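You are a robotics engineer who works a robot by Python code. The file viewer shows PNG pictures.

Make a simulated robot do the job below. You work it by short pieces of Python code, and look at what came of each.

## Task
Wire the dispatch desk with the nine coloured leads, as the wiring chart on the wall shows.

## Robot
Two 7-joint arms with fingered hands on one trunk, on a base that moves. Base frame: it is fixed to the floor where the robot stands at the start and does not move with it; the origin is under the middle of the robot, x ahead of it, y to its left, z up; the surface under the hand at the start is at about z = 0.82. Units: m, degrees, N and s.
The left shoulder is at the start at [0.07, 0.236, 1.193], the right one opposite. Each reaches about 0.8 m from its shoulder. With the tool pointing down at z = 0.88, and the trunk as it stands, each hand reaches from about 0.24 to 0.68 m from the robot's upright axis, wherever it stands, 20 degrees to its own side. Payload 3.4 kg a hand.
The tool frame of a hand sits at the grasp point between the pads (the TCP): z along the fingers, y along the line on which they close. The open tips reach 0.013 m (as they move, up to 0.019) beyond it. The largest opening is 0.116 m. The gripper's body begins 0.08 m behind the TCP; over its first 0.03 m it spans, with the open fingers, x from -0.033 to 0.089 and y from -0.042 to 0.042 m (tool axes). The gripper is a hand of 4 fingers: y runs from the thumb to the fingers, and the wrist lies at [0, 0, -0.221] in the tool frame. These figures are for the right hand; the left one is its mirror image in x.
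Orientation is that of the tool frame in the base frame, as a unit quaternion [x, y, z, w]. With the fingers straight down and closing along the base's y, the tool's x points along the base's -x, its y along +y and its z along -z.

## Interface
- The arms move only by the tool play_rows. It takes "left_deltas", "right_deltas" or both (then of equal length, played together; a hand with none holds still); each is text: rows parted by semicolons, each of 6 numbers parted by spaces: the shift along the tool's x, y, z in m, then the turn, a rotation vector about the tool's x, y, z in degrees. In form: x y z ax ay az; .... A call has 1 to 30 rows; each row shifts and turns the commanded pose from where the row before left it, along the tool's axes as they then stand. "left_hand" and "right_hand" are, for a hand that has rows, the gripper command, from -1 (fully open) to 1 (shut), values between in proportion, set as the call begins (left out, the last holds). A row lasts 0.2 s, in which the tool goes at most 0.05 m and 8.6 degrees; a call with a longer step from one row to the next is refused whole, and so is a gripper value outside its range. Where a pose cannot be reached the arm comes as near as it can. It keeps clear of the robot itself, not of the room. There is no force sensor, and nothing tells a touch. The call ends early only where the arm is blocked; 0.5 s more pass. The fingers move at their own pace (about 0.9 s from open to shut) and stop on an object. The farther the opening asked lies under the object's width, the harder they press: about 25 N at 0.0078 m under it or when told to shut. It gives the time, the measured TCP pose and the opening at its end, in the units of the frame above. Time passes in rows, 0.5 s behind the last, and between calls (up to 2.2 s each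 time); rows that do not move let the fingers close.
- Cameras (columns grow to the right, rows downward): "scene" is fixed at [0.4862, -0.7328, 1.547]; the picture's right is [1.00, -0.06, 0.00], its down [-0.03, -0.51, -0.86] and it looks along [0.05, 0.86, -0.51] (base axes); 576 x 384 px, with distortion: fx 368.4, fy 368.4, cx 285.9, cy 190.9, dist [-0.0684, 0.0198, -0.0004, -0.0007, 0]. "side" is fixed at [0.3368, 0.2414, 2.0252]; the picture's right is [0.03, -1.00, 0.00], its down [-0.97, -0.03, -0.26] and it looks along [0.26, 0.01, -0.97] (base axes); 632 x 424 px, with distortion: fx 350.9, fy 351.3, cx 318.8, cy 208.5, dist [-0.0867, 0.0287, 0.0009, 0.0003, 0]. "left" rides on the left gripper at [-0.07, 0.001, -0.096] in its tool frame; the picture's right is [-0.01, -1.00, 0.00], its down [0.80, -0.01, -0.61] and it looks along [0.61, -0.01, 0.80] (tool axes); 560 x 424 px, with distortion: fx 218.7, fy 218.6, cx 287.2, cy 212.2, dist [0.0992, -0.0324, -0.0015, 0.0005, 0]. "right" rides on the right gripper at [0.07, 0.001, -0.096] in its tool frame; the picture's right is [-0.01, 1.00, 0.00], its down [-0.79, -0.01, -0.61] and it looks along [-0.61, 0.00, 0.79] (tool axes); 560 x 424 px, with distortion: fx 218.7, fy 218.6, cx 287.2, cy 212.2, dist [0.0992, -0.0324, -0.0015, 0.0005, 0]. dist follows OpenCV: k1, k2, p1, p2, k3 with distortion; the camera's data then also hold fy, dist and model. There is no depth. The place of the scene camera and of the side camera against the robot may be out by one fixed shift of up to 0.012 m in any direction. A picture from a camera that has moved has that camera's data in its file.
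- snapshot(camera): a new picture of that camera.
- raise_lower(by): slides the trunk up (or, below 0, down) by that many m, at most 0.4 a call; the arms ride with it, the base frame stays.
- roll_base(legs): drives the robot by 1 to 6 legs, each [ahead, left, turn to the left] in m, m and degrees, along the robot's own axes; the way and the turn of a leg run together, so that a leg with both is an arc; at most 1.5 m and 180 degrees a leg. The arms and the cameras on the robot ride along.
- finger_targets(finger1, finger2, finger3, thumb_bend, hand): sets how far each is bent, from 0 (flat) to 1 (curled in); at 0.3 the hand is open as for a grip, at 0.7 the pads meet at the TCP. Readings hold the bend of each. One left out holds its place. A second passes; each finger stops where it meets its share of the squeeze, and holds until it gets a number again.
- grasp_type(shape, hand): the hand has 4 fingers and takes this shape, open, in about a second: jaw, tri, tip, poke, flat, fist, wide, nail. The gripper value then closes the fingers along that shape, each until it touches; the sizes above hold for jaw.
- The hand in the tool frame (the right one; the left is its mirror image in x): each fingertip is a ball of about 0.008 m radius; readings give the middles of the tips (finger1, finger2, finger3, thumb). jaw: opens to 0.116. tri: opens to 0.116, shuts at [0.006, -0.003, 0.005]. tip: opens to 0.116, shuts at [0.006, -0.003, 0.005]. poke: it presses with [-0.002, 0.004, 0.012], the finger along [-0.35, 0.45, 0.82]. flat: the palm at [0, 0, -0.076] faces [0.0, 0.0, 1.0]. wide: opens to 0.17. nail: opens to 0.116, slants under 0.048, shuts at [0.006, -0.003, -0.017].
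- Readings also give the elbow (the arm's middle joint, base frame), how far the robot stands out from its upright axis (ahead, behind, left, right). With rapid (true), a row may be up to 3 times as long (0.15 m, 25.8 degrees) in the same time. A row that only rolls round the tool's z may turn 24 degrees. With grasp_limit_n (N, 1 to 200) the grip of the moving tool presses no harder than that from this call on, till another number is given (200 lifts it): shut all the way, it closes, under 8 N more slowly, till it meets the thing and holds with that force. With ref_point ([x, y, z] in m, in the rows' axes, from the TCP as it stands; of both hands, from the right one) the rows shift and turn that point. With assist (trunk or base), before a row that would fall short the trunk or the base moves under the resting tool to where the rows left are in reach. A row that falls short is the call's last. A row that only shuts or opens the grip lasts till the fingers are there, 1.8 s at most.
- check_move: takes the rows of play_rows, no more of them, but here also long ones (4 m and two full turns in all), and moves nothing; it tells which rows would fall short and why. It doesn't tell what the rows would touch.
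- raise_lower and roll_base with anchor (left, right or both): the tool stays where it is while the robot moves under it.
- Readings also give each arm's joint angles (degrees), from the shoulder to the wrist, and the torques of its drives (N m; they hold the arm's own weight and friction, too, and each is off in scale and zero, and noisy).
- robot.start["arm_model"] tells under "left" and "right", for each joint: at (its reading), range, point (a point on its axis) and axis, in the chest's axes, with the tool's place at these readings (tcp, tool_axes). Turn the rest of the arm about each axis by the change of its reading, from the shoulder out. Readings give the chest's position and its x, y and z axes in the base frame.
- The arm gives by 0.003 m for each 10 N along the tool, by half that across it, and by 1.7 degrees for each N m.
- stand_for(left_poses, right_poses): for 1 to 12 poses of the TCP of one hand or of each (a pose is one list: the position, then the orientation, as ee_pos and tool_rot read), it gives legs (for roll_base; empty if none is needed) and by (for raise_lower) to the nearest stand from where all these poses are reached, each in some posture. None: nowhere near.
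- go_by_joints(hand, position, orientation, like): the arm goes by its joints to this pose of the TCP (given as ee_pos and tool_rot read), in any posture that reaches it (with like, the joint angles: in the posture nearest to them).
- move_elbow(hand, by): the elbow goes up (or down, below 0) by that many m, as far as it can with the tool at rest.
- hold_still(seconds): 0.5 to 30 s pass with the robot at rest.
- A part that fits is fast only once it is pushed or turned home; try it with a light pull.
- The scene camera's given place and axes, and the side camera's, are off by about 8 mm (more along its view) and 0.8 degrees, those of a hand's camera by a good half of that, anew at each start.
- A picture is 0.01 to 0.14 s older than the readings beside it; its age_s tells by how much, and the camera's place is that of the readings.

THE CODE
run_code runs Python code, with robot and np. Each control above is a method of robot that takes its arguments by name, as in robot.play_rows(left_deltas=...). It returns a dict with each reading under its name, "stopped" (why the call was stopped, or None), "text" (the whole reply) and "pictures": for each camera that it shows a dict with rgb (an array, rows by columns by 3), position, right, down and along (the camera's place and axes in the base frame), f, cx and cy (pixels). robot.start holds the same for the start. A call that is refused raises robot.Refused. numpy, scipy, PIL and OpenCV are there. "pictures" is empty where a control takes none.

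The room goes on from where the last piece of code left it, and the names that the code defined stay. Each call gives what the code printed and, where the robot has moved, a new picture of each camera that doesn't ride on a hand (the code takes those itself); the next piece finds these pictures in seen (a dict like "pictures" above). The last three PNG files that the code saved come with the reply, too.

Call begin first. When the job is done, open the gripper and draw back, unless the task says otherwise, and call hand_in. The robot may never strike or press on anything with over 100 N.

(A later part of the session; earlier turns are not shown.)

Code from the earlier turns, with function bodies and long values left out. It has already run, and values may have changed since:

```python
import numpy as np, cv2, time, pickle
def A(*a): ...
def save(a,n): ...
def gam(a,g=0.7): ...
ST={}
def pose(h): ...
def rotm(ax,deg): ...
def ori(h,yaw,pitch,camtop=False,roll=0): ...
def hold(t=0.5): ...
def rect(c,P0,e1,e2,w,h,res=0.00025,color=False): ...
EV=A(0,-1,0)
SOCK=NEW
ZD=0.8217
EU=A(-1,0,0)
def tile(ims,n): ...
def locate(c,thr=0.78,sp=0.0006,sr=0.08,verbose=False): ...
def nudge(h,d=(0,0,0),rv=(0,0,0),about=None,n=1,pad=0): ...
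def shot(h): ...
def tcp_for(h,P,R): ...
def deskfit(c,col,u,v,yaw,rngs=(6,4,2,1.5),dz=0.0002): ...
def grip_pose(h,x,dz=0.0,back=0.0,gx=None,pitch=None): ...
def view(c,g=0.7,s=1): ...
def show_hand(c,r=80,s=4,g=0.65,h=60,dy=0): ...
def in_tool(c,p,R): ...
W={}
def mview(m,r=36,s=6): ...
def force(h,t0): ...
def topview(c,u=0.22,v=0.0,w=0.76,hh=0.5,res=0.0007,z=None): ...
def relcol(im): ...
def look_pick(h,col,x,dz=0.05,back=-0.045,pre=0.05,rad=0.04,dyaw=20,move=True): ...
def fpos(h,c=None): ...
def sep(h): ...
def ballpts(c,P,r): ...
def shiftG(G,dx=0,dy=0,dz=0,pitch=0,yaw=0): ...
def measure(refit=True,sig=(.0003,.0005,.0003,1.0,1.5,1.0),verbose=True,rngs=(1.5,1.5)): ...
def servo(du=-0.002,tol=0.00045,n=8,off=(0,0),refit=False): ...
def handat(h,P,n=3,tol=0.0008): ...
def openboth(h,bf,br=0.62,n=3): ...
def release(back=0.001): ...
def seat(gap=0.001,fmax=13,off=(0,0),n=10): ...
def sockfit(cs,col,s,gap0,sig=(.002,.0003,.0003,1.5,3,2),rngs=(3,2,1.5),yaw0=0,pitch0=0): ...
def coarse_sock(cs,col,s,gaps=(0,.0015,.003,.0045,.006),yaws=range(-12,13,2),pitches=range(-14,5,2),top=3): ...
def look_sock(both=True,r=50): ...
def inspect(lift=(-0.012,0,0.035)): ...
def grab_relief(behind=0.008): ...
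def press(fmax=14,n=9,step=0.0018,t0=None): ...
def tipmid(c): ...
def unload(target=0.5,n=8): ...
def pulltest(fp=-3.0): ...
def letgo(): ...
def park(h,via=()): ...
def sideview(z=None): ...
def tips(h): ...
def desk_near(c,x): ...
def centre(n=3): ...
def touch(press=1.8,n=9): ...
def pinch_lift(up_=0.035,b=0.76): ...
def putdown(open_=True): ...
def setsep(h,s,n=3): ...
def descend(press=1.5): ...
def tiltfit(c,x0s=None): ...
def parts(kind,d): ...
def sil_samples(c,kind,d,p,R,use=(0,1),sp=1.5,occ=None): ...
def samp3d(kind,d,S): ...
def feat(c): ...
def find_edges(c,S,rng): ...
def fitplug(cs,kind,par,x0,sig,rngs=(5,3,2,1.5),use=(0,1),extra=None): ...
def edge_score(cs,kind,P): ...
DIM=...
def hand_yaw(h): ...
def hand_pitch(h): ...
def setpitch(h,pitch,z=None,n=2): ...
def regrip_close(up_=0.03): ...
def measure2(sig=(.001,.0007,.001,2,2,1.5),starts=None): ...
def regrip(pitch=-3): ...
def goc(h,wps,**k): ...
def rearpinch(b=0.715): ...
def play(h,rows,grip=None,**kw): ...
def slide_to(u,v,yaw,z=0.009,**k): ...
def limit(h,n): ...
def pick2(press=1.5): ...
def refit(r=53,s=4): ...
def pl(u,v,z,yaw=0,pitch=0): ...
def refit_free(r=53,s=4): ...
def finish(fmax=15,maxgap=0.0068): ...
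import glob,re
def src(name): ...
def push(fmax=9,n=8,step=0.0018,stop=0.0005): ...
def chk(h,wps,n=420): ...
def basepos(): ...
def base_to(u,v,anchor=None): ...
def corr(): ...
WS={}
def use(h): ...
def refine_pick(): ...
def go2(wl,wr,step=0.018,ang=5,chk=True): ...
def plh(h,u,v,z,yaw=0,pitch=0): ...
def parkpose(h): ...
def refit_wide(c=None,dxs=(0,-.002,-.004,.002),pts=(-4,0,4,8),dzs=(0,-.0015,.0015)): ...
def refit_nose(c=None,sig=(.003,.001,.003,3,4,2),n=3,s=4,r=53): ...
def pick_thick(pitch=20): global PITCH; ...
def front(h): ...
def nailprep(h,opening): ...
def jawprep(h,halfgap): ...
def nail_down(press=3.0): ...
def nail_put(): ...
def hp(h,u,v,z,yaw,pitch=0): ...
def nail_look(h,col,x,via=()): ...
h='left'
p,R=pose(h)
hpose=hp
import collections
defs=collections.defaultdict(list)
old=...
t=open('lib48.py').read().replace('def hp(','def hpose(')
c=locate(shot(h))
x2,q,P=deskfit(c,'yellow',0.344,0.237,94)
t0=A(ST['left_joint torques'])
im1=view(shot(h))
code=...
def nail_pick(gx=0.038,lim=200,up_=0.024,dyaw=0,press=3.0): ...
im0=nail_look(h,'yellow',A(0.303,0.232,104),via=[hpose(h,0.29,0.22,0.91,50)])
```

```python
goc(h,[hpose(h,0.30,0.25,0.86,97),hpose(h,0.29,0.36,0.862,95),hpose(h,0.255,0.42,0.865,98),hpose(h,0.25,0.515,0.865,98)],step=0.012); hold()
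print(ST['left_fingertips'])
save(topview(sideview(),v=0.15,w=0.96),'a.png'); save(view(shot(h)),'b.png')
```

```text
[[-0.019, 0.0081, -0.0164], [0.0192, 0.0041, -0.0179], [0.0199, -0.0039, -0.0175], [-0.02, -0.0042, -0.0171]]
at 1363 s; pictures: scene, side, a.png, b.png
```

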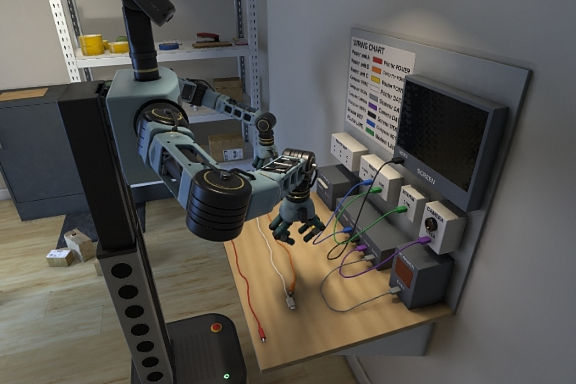

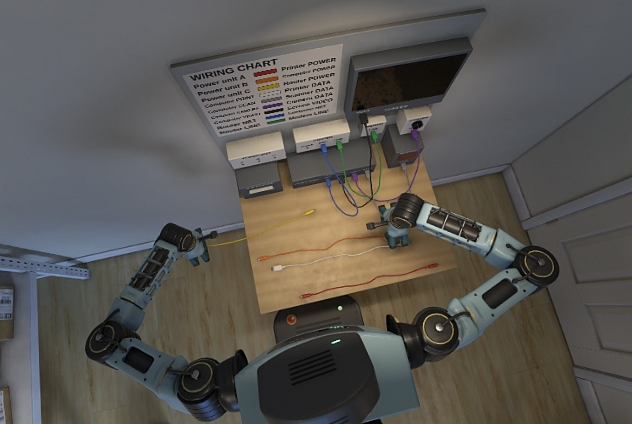

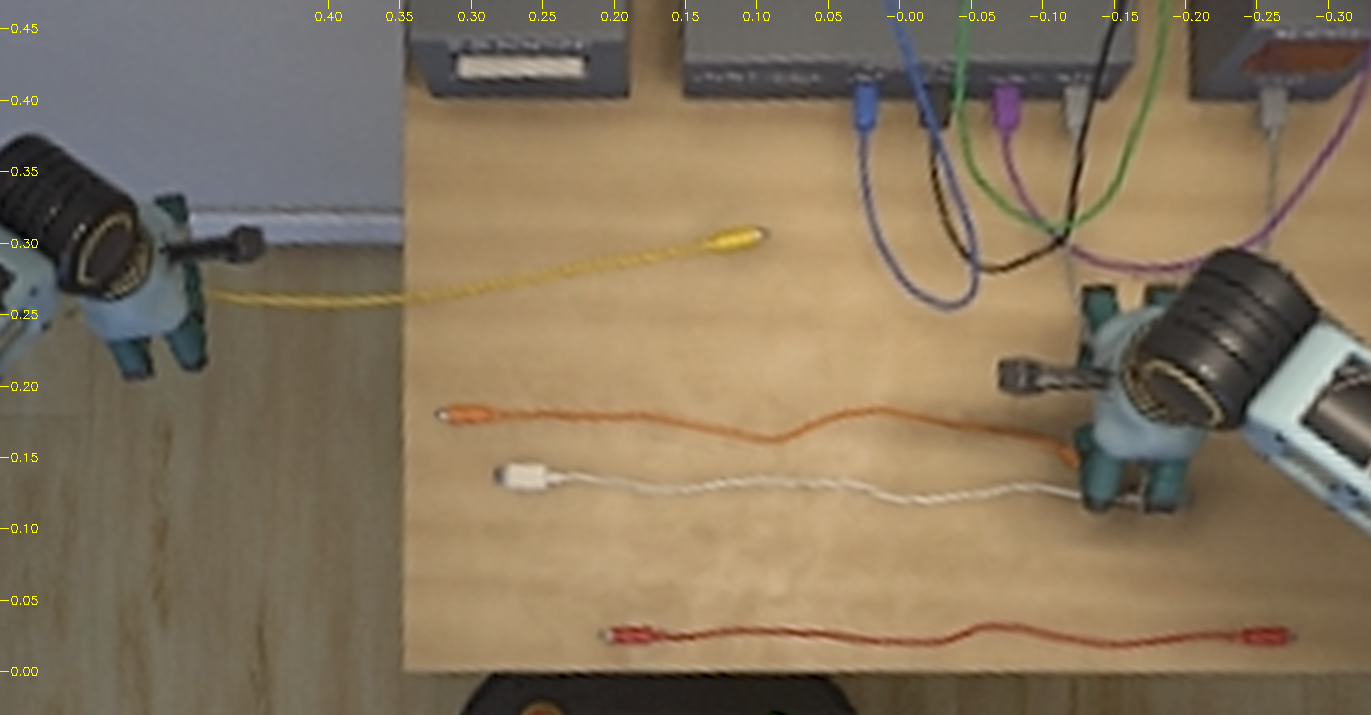

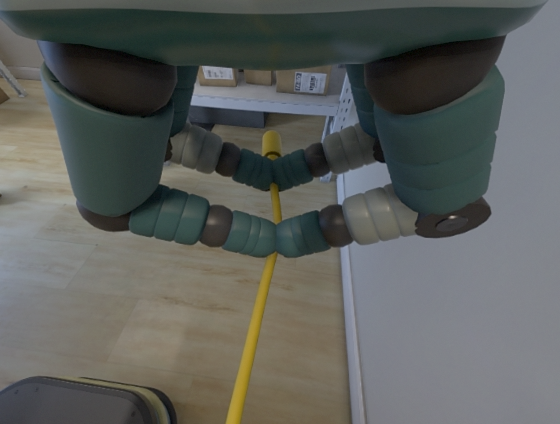

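```python
h='right'; use(h)
im0=nail_look(h,'yellow',A(0.305,0.098,-78),via=[hpose(h,0.2,0.0,0.98,-80)]); save(im0,'b.png')
if W['lookq']['good']>0.7*W['lookq']['n']: save(nail_pick(gx=0.037),'a.png')
```

```text
refined 0.92 [  0.3077   0.0984 -79.24  ] {'n': 74, 'good': 73, 'med': 0.11}
centre: tips in plug [-39.2   0.1   8.3] yaw -78.0 0.73
touch: z 7.4 [ 1.2  0.  -4.5]
before: tips in plug [-40.2  -0.1   2.7] 0.75
shut [[0.0191, 0.0063, -0.0178], [-0.0196, 0.0054, -0.0181], [-0.019, -0.0056, -0.0181], [0.019, -0.0047, -0.0179]]
lifted [[0.0184, 0.0071, -0.017], [-0.0185, 0.0056, -0.0166], [-0.0189, -0.0075, -0.0176], [0.0187, -0.0043, -0.0167]]
at 1391 s; pictures: scene, side, b.png, a.png
```

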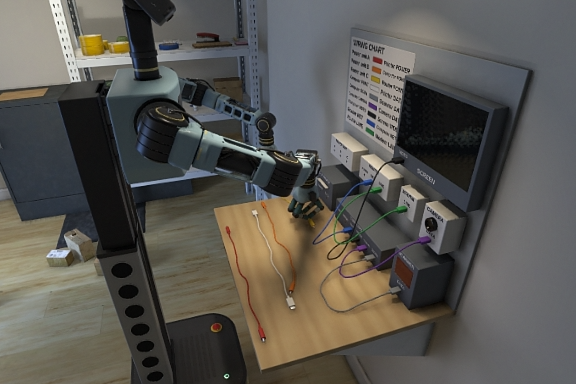

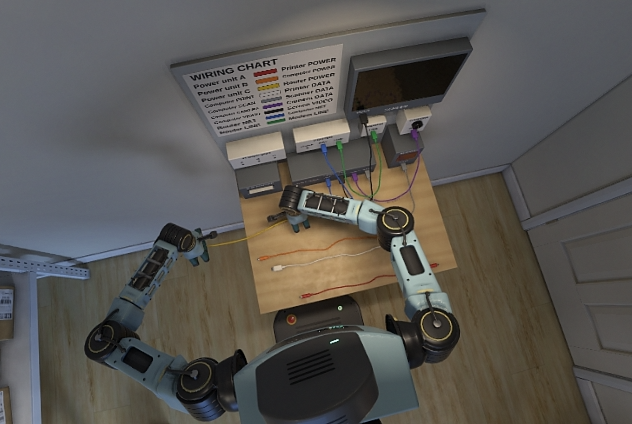

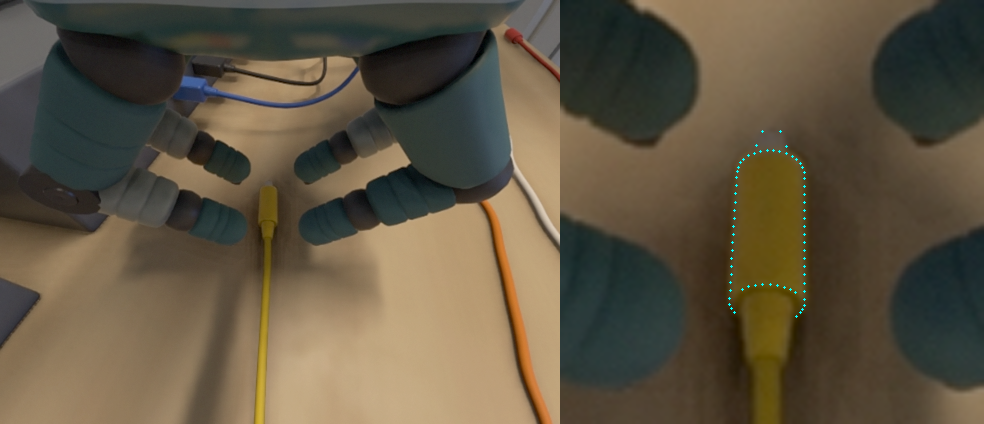

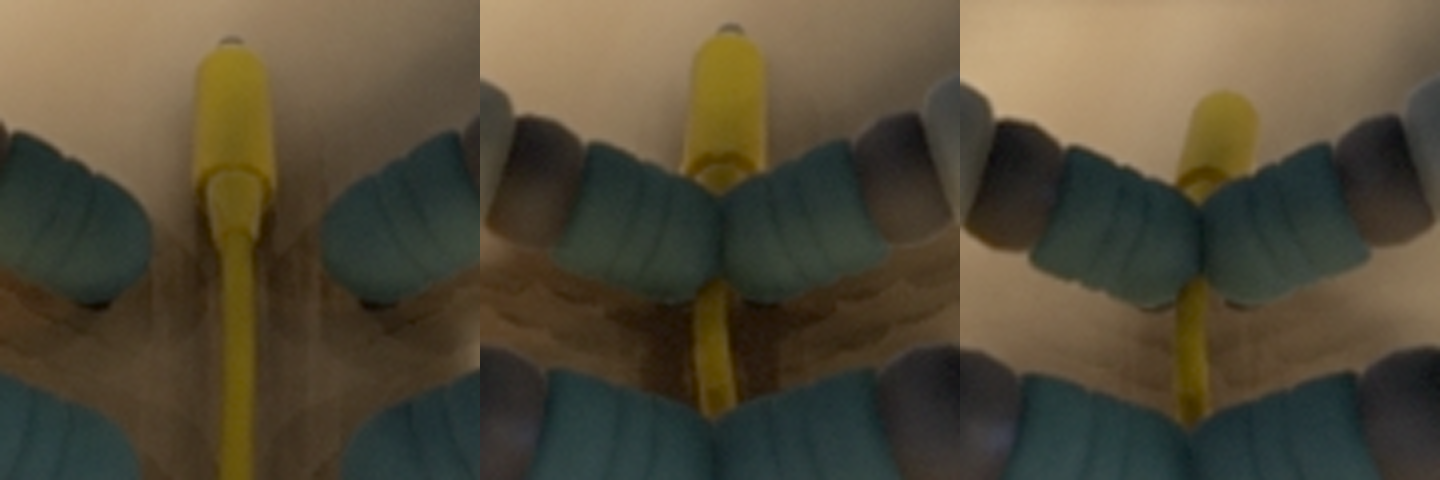

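```python
print(fpos('left'),fpos('right'))
go2([hpose('left',0.21,0.50,0.91,92)],[hpose('right',0.22,0.135,0.91,-88)],step=0.02)
base_to(-0.29,0.07)
print(fpos('left'),fpos('right'))
go2([hpose('left',0.08,0.26,0.90,90),hpose('left',0.08,0.265,0.85,90)],[hpose('right',0.075,-0.11,0.90,-90),hpose('right',0.075,-0.113,0.85,-90)],step=0.02)
ims=[view(shot('left')),view(shot('right'))]
use('right'); nail_put(); use('left'); nail_put()
ims+=[view(shot('left')),view(shot('right'))]; save(tile(ims,2),'a.png')
go2([hpose('left',0.09,0.42,1.0,60)],[hpose('right',0.09,-0.3,1.0,-60)],step=0.03,ang=7)
save(topview(sideview(),v=0.02,w=0.8),'b.png')
```

```text
[0.2538 0.5146 0.8657] [0.2997 0.1376 0.851 ]
base [-0.2872  0.0698  0.    ]
[0.1125 0.4004 0.9081] [0.1239 0.0354 0.9098]
at 1419 s; pictures: scene, side, a.png, b.png
```

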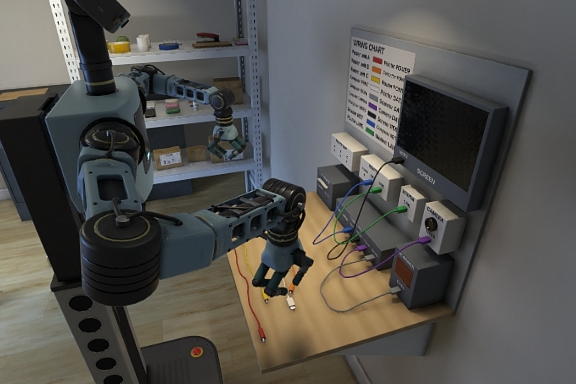

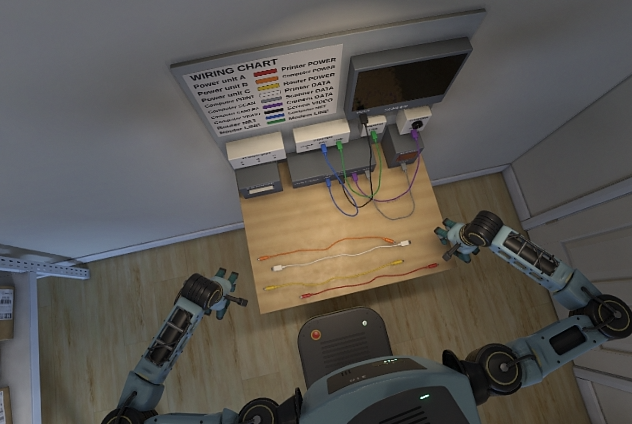

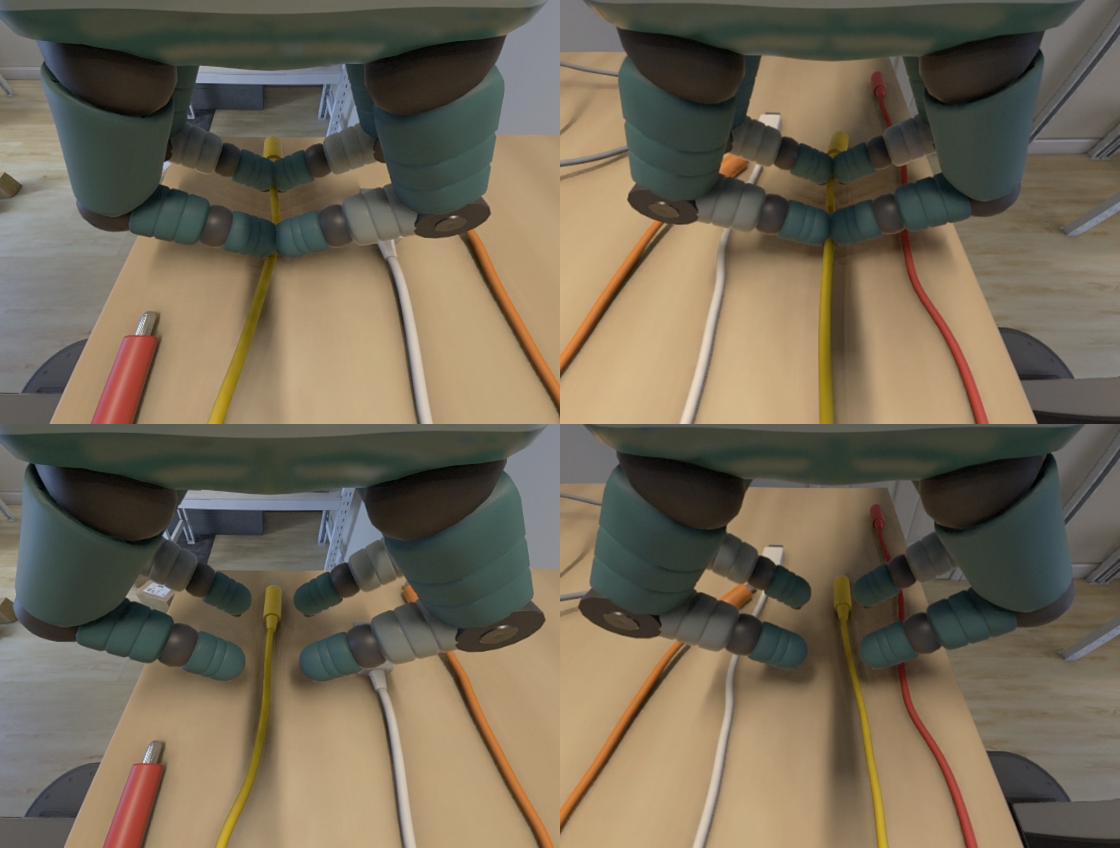

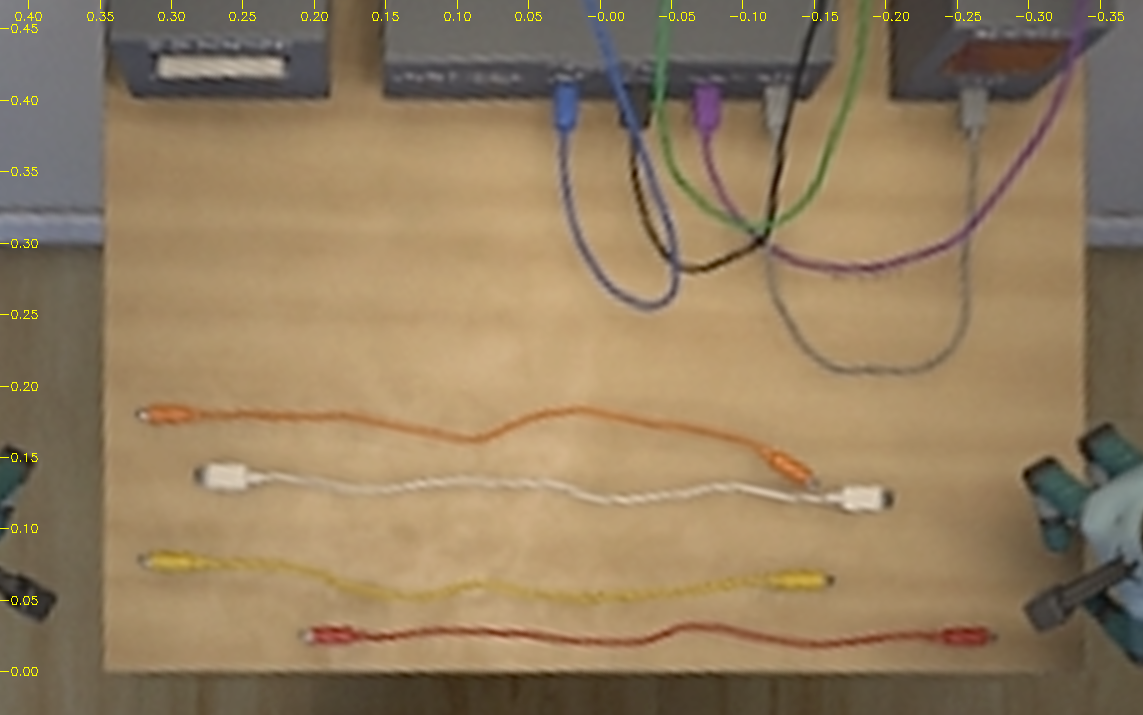

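```python
h='right'; use(h); W['col']='orange'
goc(h,[hpose(h,0.165,-0.10,0.93,-98),hpose(h,0.165,-0.092,0.852,-99)]); hold(); c=shot(h)
def deskmap(c,u,v,w=0.16,hh=0.12,res=0.00025,z=0.002):
    im=gam(rect(c,A(u,v,ZD+z),EV,EU,w,hh,res,True)[0],0.8).copy(); ny,nx=im.shape[:2]
    for vv in np.arange(-0.4,0.41,0.01):
        x=int(round(nx//2-(vv-v)/res))
        if 0<=x<nx: cv2.line(im,(x,0),(x,6),(0,255,255),1); (round(vv*100)%2==0) and cv2.putText(im,'%.2f'%vv,(x-14,18),0,0.35,(0,255,255),1)
    for uu in np.arange(0,0.51,0.01):
        y=int(round(ny//2-(uu-u)/res))
        if 0<=y<ny: cv2.line(im,(0,y),(6,y),(0,255,255),1); cv2.putText(im,'%.2f'%uu,(8,y+4),0,0.35,(0,255,255),1)
    return im
save(np.hstack([cv2.resize(view(c),(634,480)),deskmap(c,0.16,-0.09)[:480]]),'a.png')
```

```text
at 1422 s; pictures: scene, side, a.png
```

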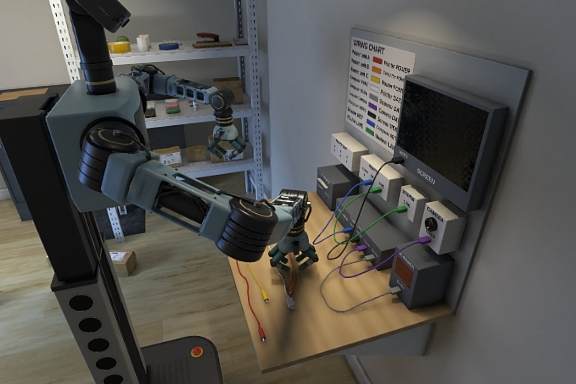

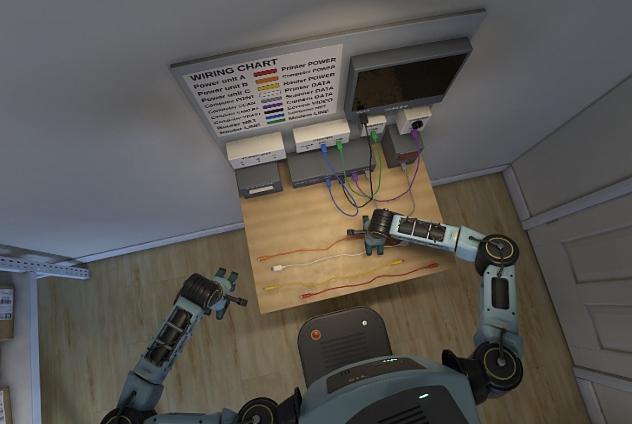

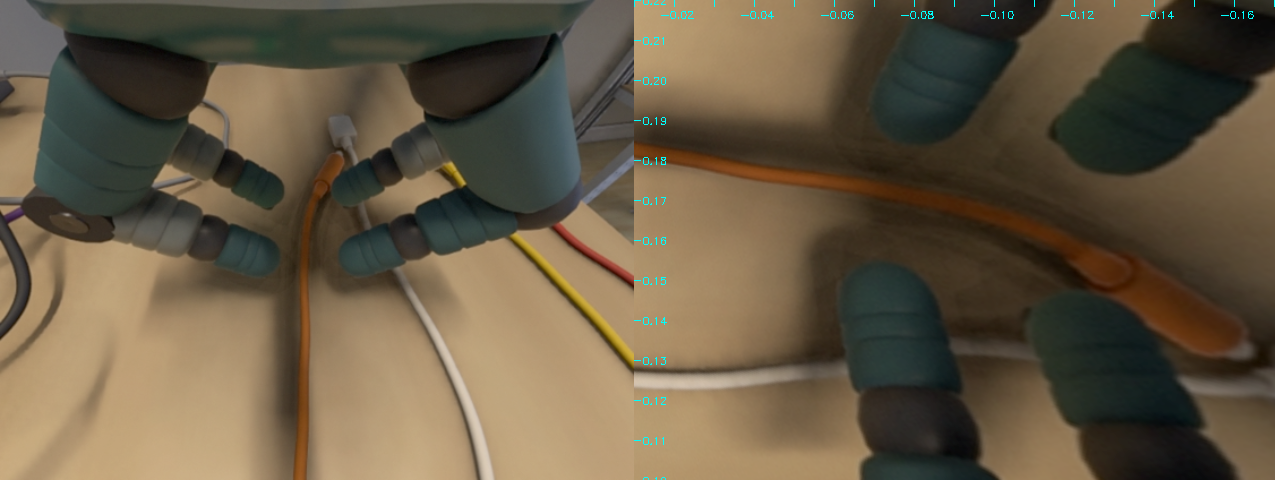

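```python
goc(h,[hpose(h,0.1665,-0.102,ZD+0.0125,-101.5)],step=0.006); hold(); nail_down()
play(h,[np.zeros(6)],grip=1); hold(1.0); nudge(h,(0,0,0.022),n=3); hold(); im1=view(shot(h))
goc(h,[hpose(h,0.179,-0.10,0.852,-78)],step=0.01,ang=5); hold(); im2=view(shot(h))
nail_put(); c=shot(h); save(np.hstack([im1,im2,view(c)]),'a.png'); save(deskmap(c,0.16,-0.11),'b.png')
```

```text
touch: z 7.2 [-0.2  0.1 -3. ]
at 1439 s; pictures: scene, side, a.png, b.png
```

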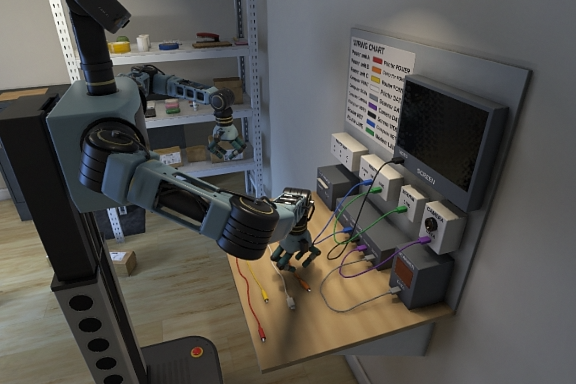

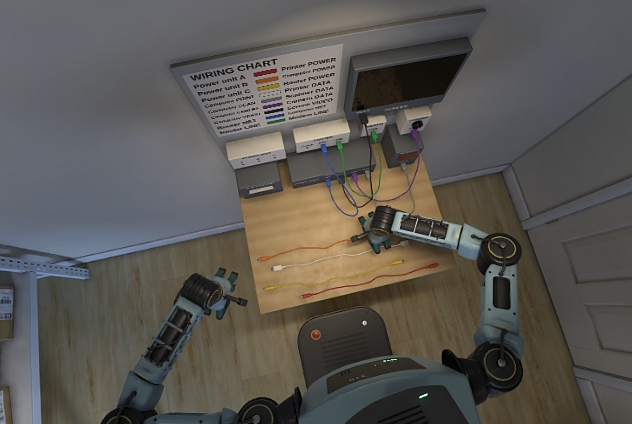

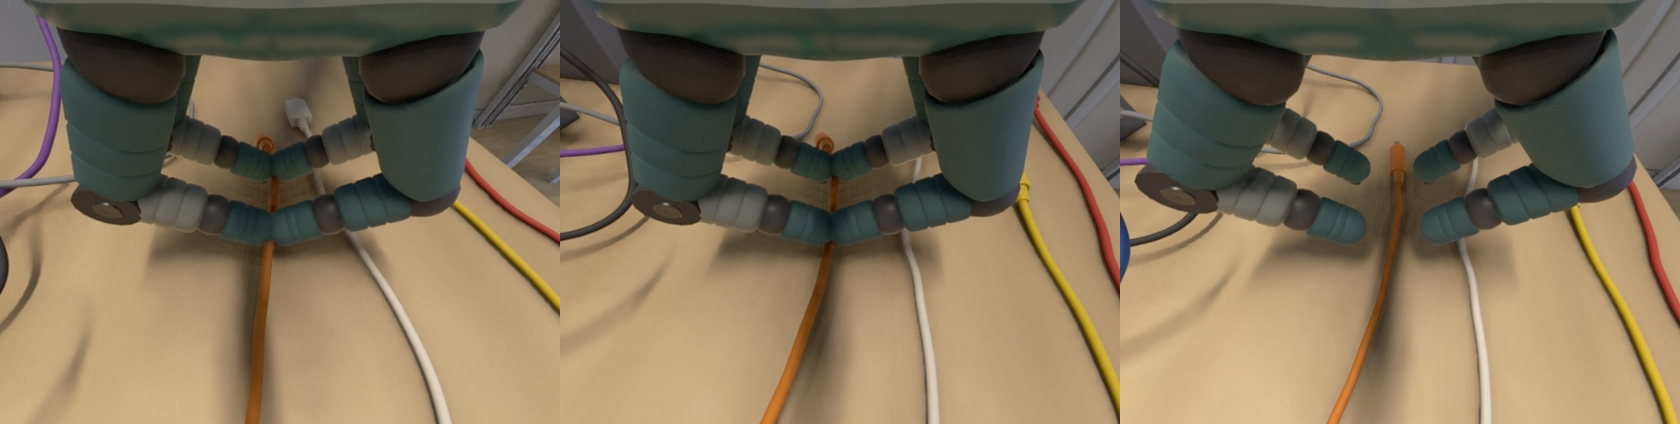

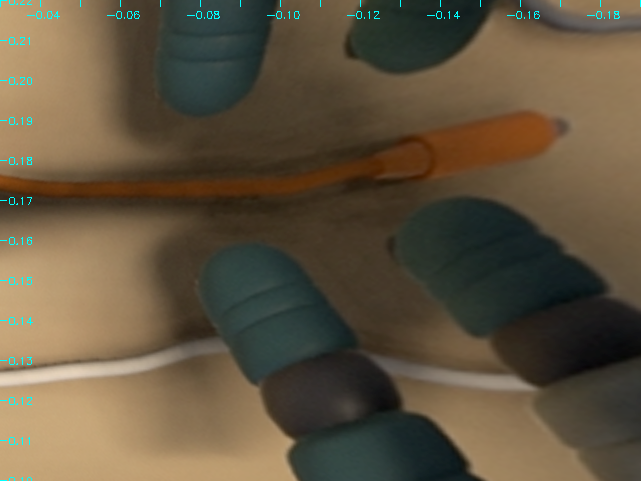

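```python
p,R=pose('right'); goc('right',[(p+A(0,0,0.06),R)])
ims=[]
for h,x in (('right',A(0.125,-0.2,-92)),('left',A(0.139,0.268,89))):
    use(h); jawprep(h,DIM['usb'][1]/2+0.004)
    p,R=grip_pose(h,x,dz=0.05,back=-0.045); goc(h,[(p+A(0,0,0.04),R),(p,R)])
    look_pick(h,'white',x,pre=0); ims.append(refine_pick())
save(np.vstack(ims),'a.png')
```

```text
coarse 0.49 [  0.1241  -0.198  -92.    ] plug [  0.1242  -0.2002 -91.1481] {'n': 103, 'good': 51, 'med': 0.32}
refined 0.52 [  0.1243  -0.2002 -90.8973] {'n': 103, 'good': 55, 'med': 0.39}
coarse 0.53 [ 0.1385  0.266  89.    ] plug [ 0.139   0.2661 88.0647] {'n': 114, 'good': 98, 'med': 0.19}
refined 0.75 [ 0.139   0.2661 88.0721] {'n': 114, 'good': 99, 'med': 0.2}
at 1459 s; pictures: scene, side, a.png
```

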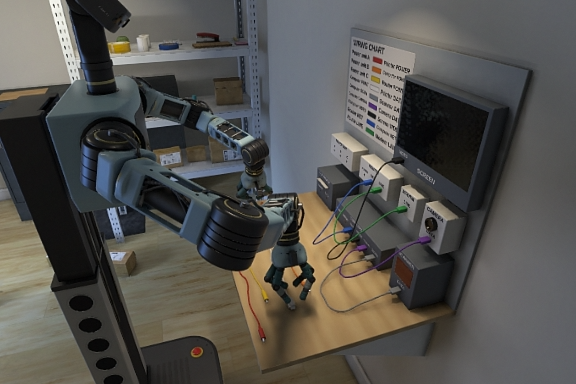

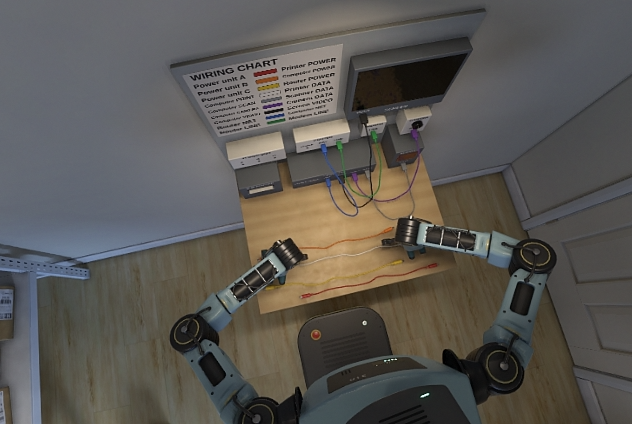

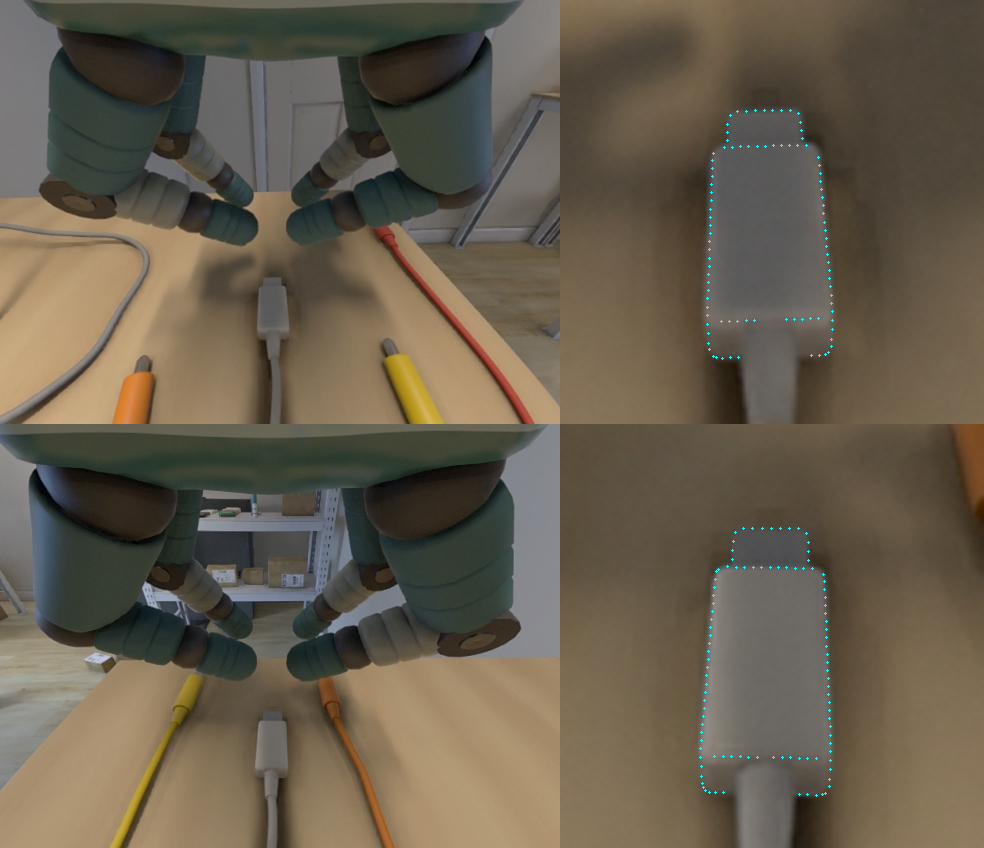

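```python
use('left'); h='left'
im,ok=pick2(); print(ok)
if ok:
    im2=regrip_close(); im=np.hstack([im,cv2.resize(im2,(360,360))])
save(im,'a.png')
```

```text
centre: tips in plug [-15.7  -1.2   9.3] yaw 88.5 0.81
centre: tips in plug [-15.3  -0.1   7.8] yaw 88.1 0.79
pre [ 0.0188  0.0173  0.0032  0.0194 -0.0174  0.0037]
touch: z 8.8 [ 0.3 -0.4 -4.5]
weak pinch sep 28.9 -> 28.9
rear [-0.0189  0.0077  0.0037 -0.0191 -0.0078  0.0044] sep 28.9
tilt: score 0.80 ypr [92.1 13.5  0.8] tips in plug [-17.8  -3.5   2.1] tip height 9.8
tilt: score 0.83 ypr [91.8 20.8  0.4] tips in plug [-16.2  -3.6   0.1] tip height 10.3
False
at 1480 s; pictures: scene, side, a.png
```

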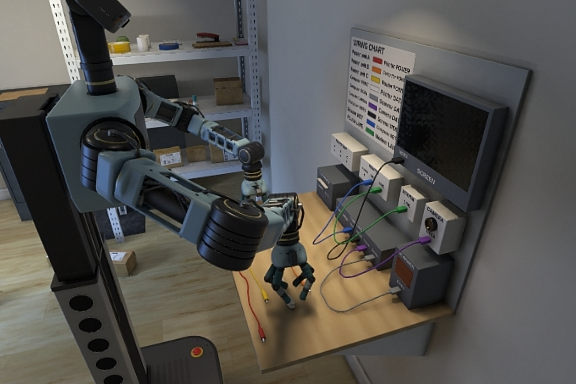

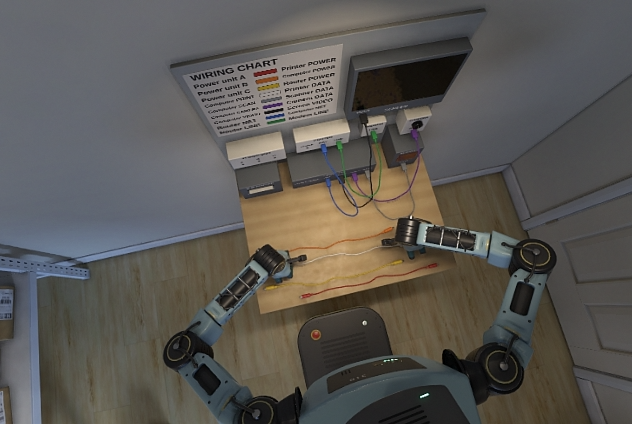

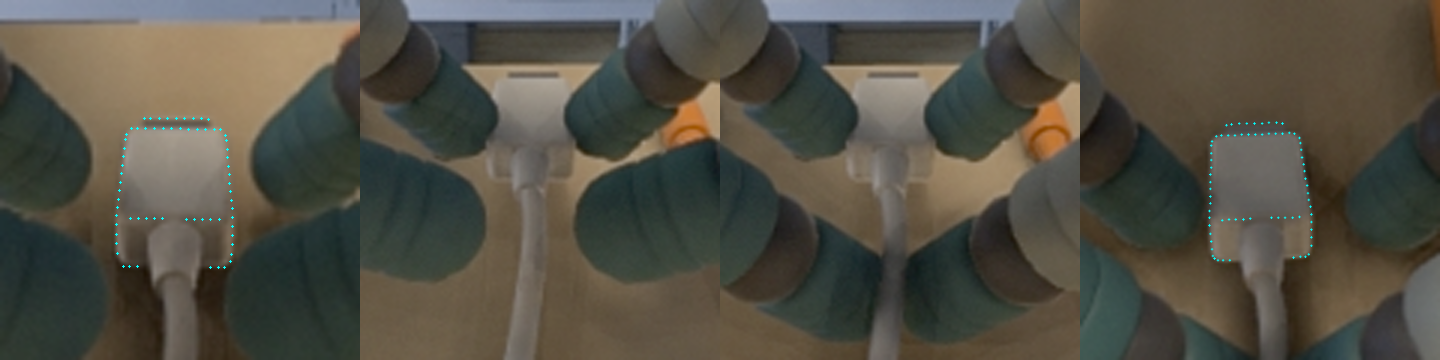

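```python
im1=regrip_close(); im1b=refit_nose()
use('right'); h='right'; W['look']=shot(h); refine_pick()
im,ok=pick2(); print(ok)
if ok:
    im2=regrip_close(); im=np.hstack([im,cv2.resize(im2,(360,360))])
save(im,'a.png'); save(np.hstack([im1,im1b]),'b.png'); print(sep('left'),sep('right'))
```

```text
sep 28.4 -> 28.4 lifted [91.1 17.8  3.3] theta 11.7 0.63 tips in plug [-17.2 -14.8   0.4 -15.5  13.5  -0.9]
nosefit [88.1 20.   1.8] theta 13.9 tips in plug [-13.3   0.1  -2.5] 52 62 0.76 sep 28.4
refined 0.50 [  0.1243  -0.1943 -91.5   ] {'n': 115, 'good': 56, 'med': 0.33}
centre: tips in plug [-13.4  -0.9   7.1] yaw -91.4 0.77
centre: tips in plug [-12.2  -0.1   5.9] yaw -91.7 0.77
pre [-0.0187  0.0151  0.0038 -0.0191 -0.0165  0.0039]
touch: z 7.9 [ 0.9 -0.7 -2.6]
weak pinch sep 28.5 -> 28.5
rear [ 0.019   0.009   0.0032  0.0185 -0.0067  0.0039] sep 28.5
tilt: score 0.58 ypr [-88.2  11.3   0.2] tips in plug [-15.5  -1.5   2.9] tip height 10.5
tilt: score 0.76 ypr [-89.   22.    0.4] tips in plug [-12.1  -1.8  -0.7] tip height 9.2
True
sep 27.6 -> 27.6 lifted [-91.7  21.1  -0.5] theta 15.0 0.57 tips in plug [-11.9  14.3   0.  -12.2 -13.3  -0.3]
0.028401584462842917 0.027604528613979263
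at 1507 s; pictures: scene, side, a.png, b.png
```

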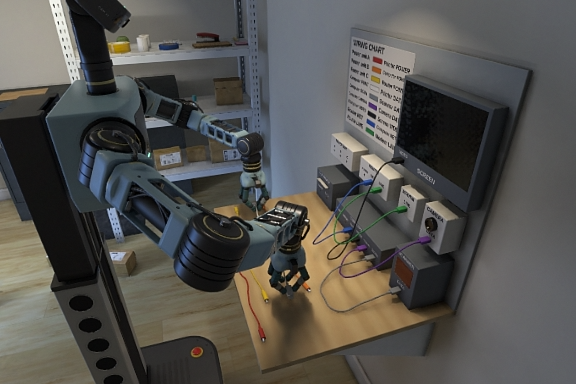

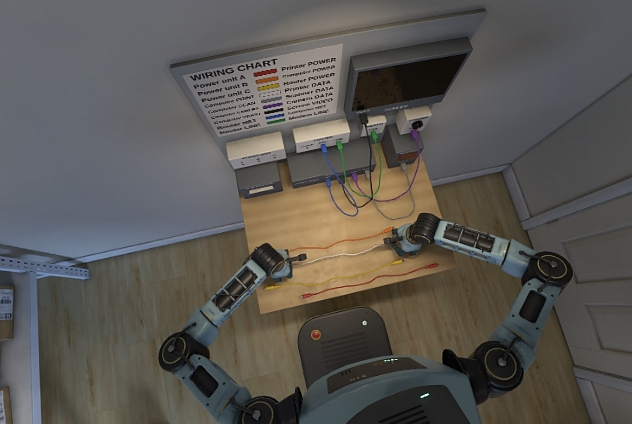

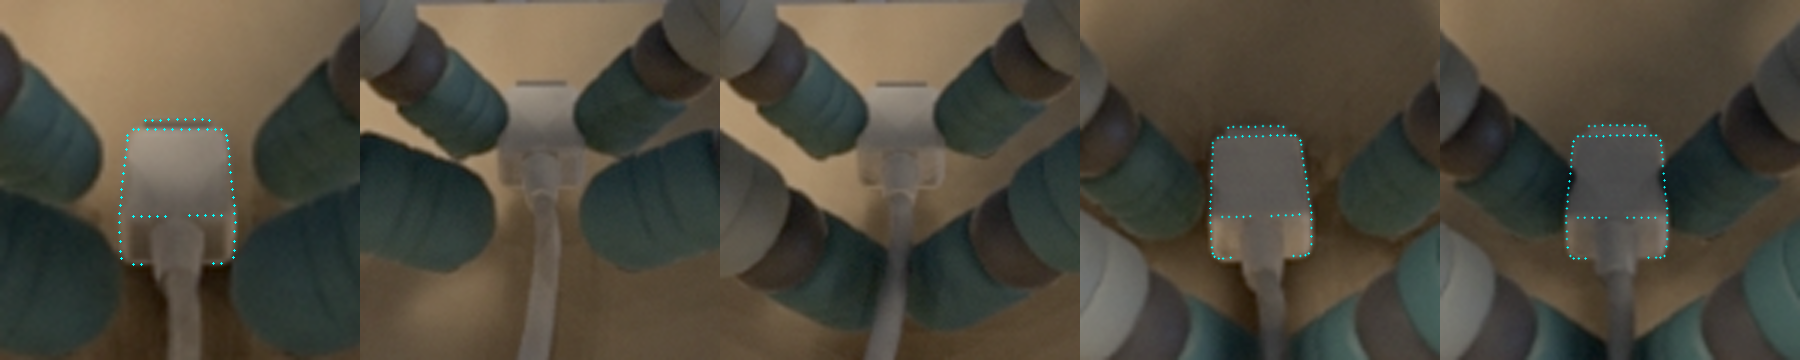

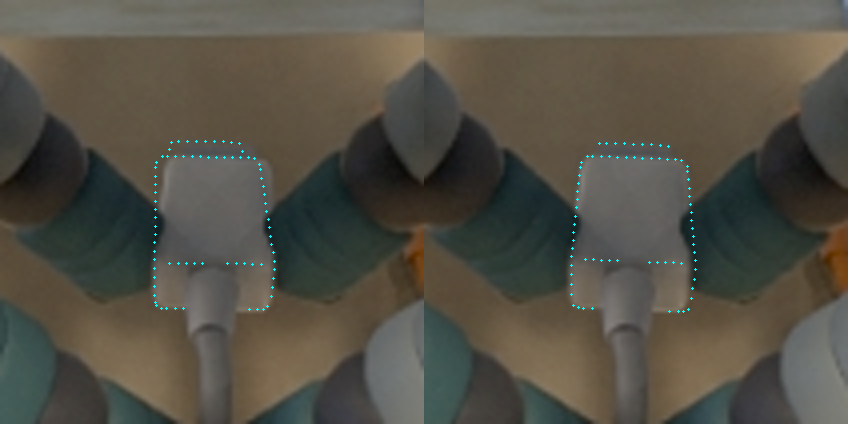

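```python
WS['left']['G']=shiftG(WS['left']['G'],dx=0.0023,dz=-0.0018)
go2([plh('left',0.14,0.245,0.90,82,8),plh('left',0.13,0.215,0.96,55)],[plh('right',0.125,-0.175,0.90,-82,8),plh('right',0.12,-0.10,0.96,-45)])
base_to(-0.2,0.15)
go2([plh('left',0.22,0.30,0.95,35),plh('left',0.23,0.30,0.93,30)],[plh('right',0.23,0.06,0.94,-10),plh('right',0.31,0.095,0.90,0)])
ims=[]
for h in('left','right'):
    use(h); im=refit(); ims.append(np.hstack([view(shot(h)),im]))
save(np.vstack(ims),'a.png')
```

```text
base [-0.1966  0.147   0.1   ]
refit 0.76 [30.2 -1.9  0. ] change [ 0.4 -2.   0.2] sep 28.4 tips in plug [-15.8  -0.   -0.6]
refit 0.78 [-1.8 -0.2 -0.5] change [-1.8 -0.2 -0.5] sep 27.6 tips in plug [-12.3   0.4  -0.2]
at 1517 s; pictures: scene, side, a.png
```

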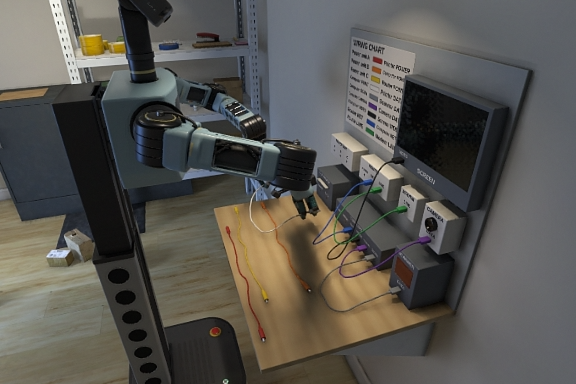

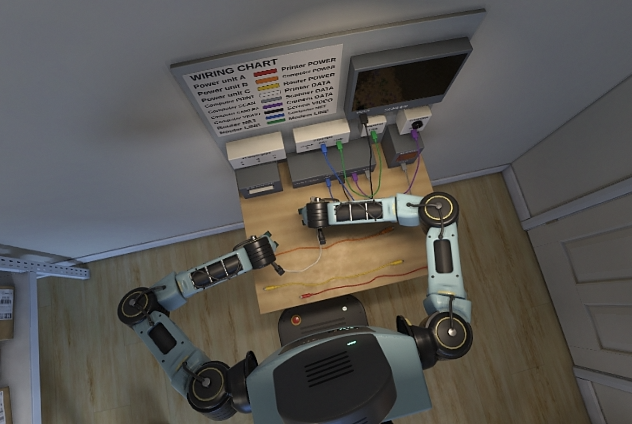

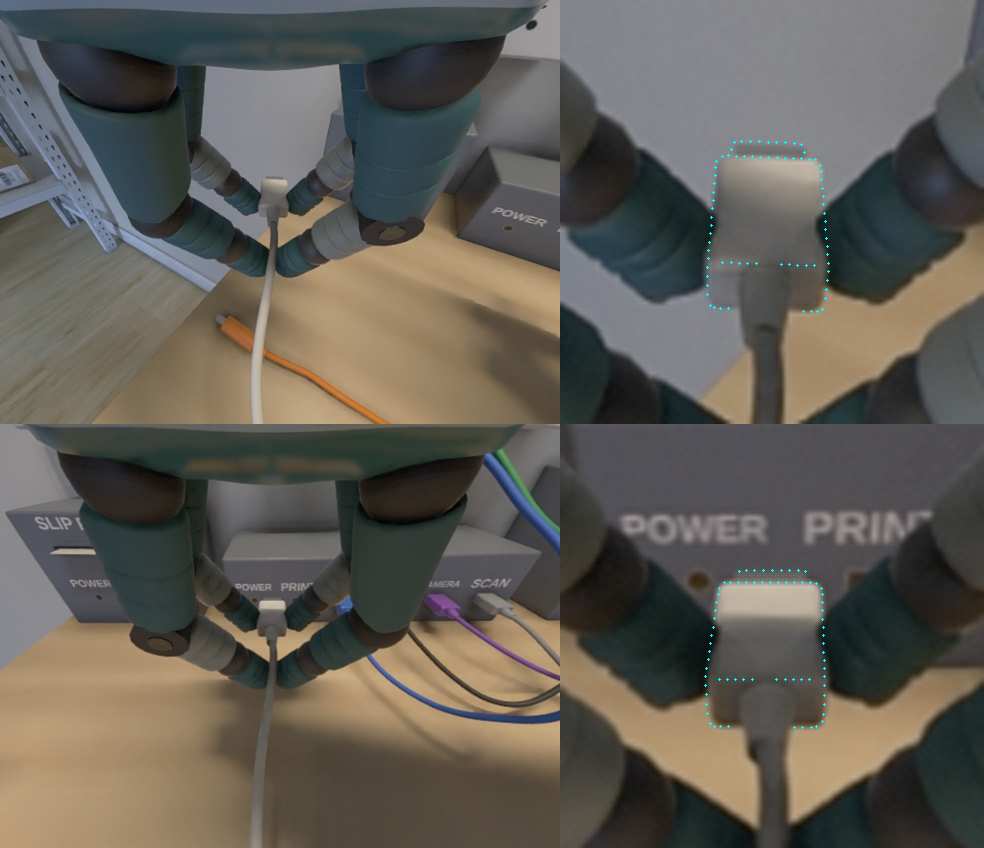

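```python
use('right'); h='right'; W['s']='cprint'; S=SOCK['cprint']
go2([None,None],[pl(0.365,0.085,0.875),pl(S[0]-0.028,S[1],S[2]+0.002)],step=0.012)
im=refit(); G=refit_free(); m=servo(); c=locate(shot(h)); print(c['labels'],c['corr'])
save(np.hstack([view(c),im,cv2.resize(mview(m,s=6),(424,424))]),'a.png')
```

```text
refit 0.74 [ 0.8  0.7 -0.3] change [ 0.9  0.4 -0.1] sep 27.6 tips in plug [-12.3   0.5  -0.3]
free 0.71 [ 1.2 -0.  -0.2] tips in plug [-12.    0.5  -0.4] 32 44
servo [[-17.9, -1.7, 2.5], [-5.1, -0.1, -0.1], [-1.9, 0.5, 0.8], [-1.5, -0.5, -0.1], [-1.5, -0.7, -0.3], [-1.5, -0.1, -0.0]]
tip [-1.6  0.3  1.7] gap 10.6 ypr [ 1.5 -2.9 -0.4] dG [-0.   0.1  0.1 -0.  -3.5  0.7] 30/44 3 
['ccam', 'cprint', 'pdata'] [0.0002 0.0001 0.0002]
at 1524 s; pictures: scene, side, a.png
```

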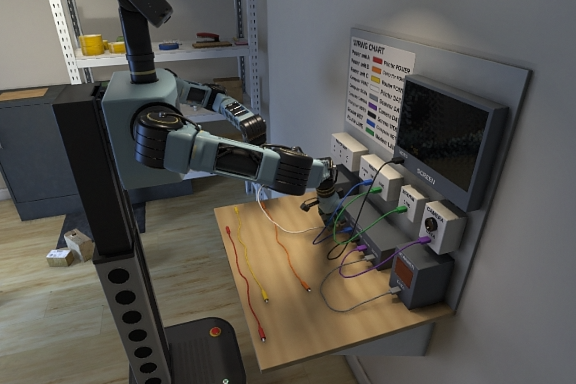

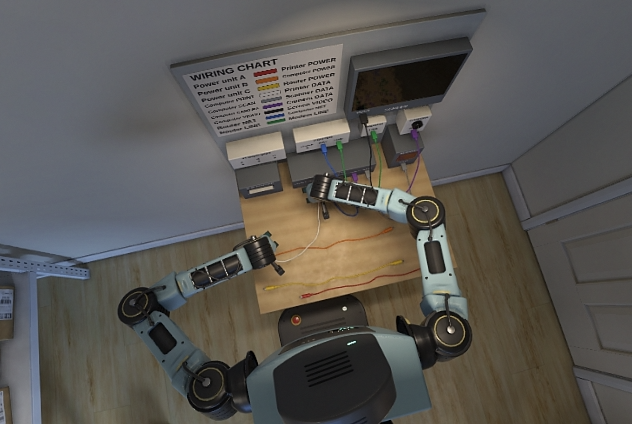

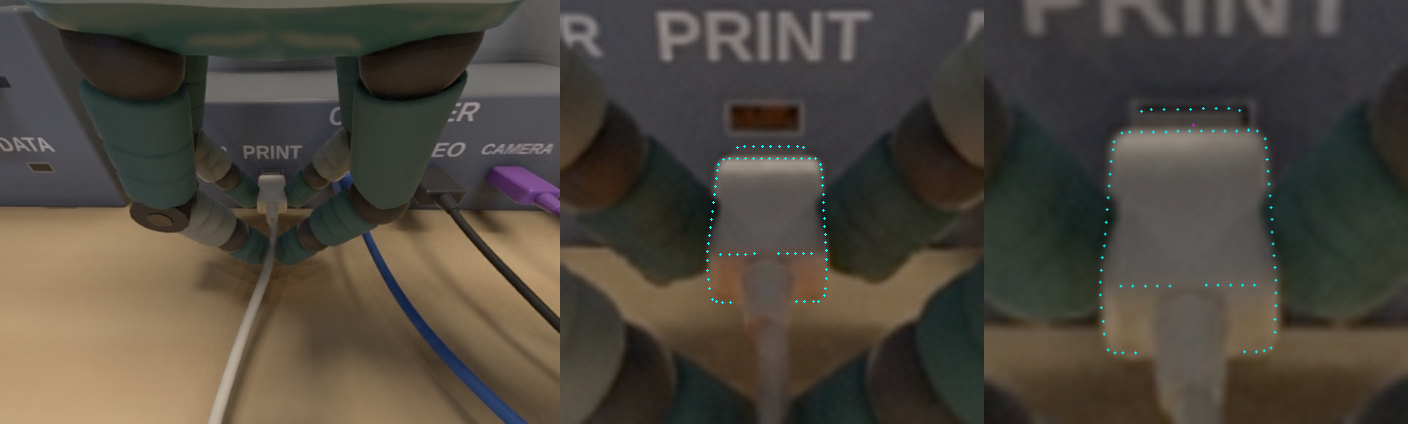

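```python
im=refit_nose(sig=(.0005,.0007,.0005,2,3,2),n=2); m=servo(); save(np.hstack([im,cv2.resize(mview(m,s=6),(424,424))]),'b.png')
if np.abs(m['tip'][1:]).max()<0.001: save(push(fmax=13,n=10),'a.png')
```

```text
nosefit [ 2.   1.3 -0.7] theta 15.9 tips in plug [-12.    0.3   0.5] 39 56 0.6 sep 27.6
servo [[-1.9, 0.5, -1.0], [-2.1, 0.8, -0.2], [-2.6, -0.1, -0.8], [-2.6, -0.3, -0.7], [-2.6, 0.2, 0.3]]
tip [-2.5  0.1  0.7] gap 11.5 ypr [-0.1 -0.2  0.4] dG [ 0.1 -0.   0.3  0.2 -0.1 -0.2] 16/43 3 
tip [-0.8 -0.1  1.6] gap 9.8 ypr [-0.4 -1.5  0.5] dG [ 0.7  0.1  0.2  0.4 -1.4 -0.5] 34/45 3 F [ 3.2  0.5 -2.7] sep 27.6
tip [-0.2  0.1  1.8] gap 9.2 ypr [-1.  -3.4  0.6] dG [-0.   0.   0.2  0.5 -3.3 -0.9] 36/47 3 F [ 4.8  0.9 -2.2] sep 27.6
slip -0.1
at 1527 s; pictures: scene, side, b.png, a.png
```

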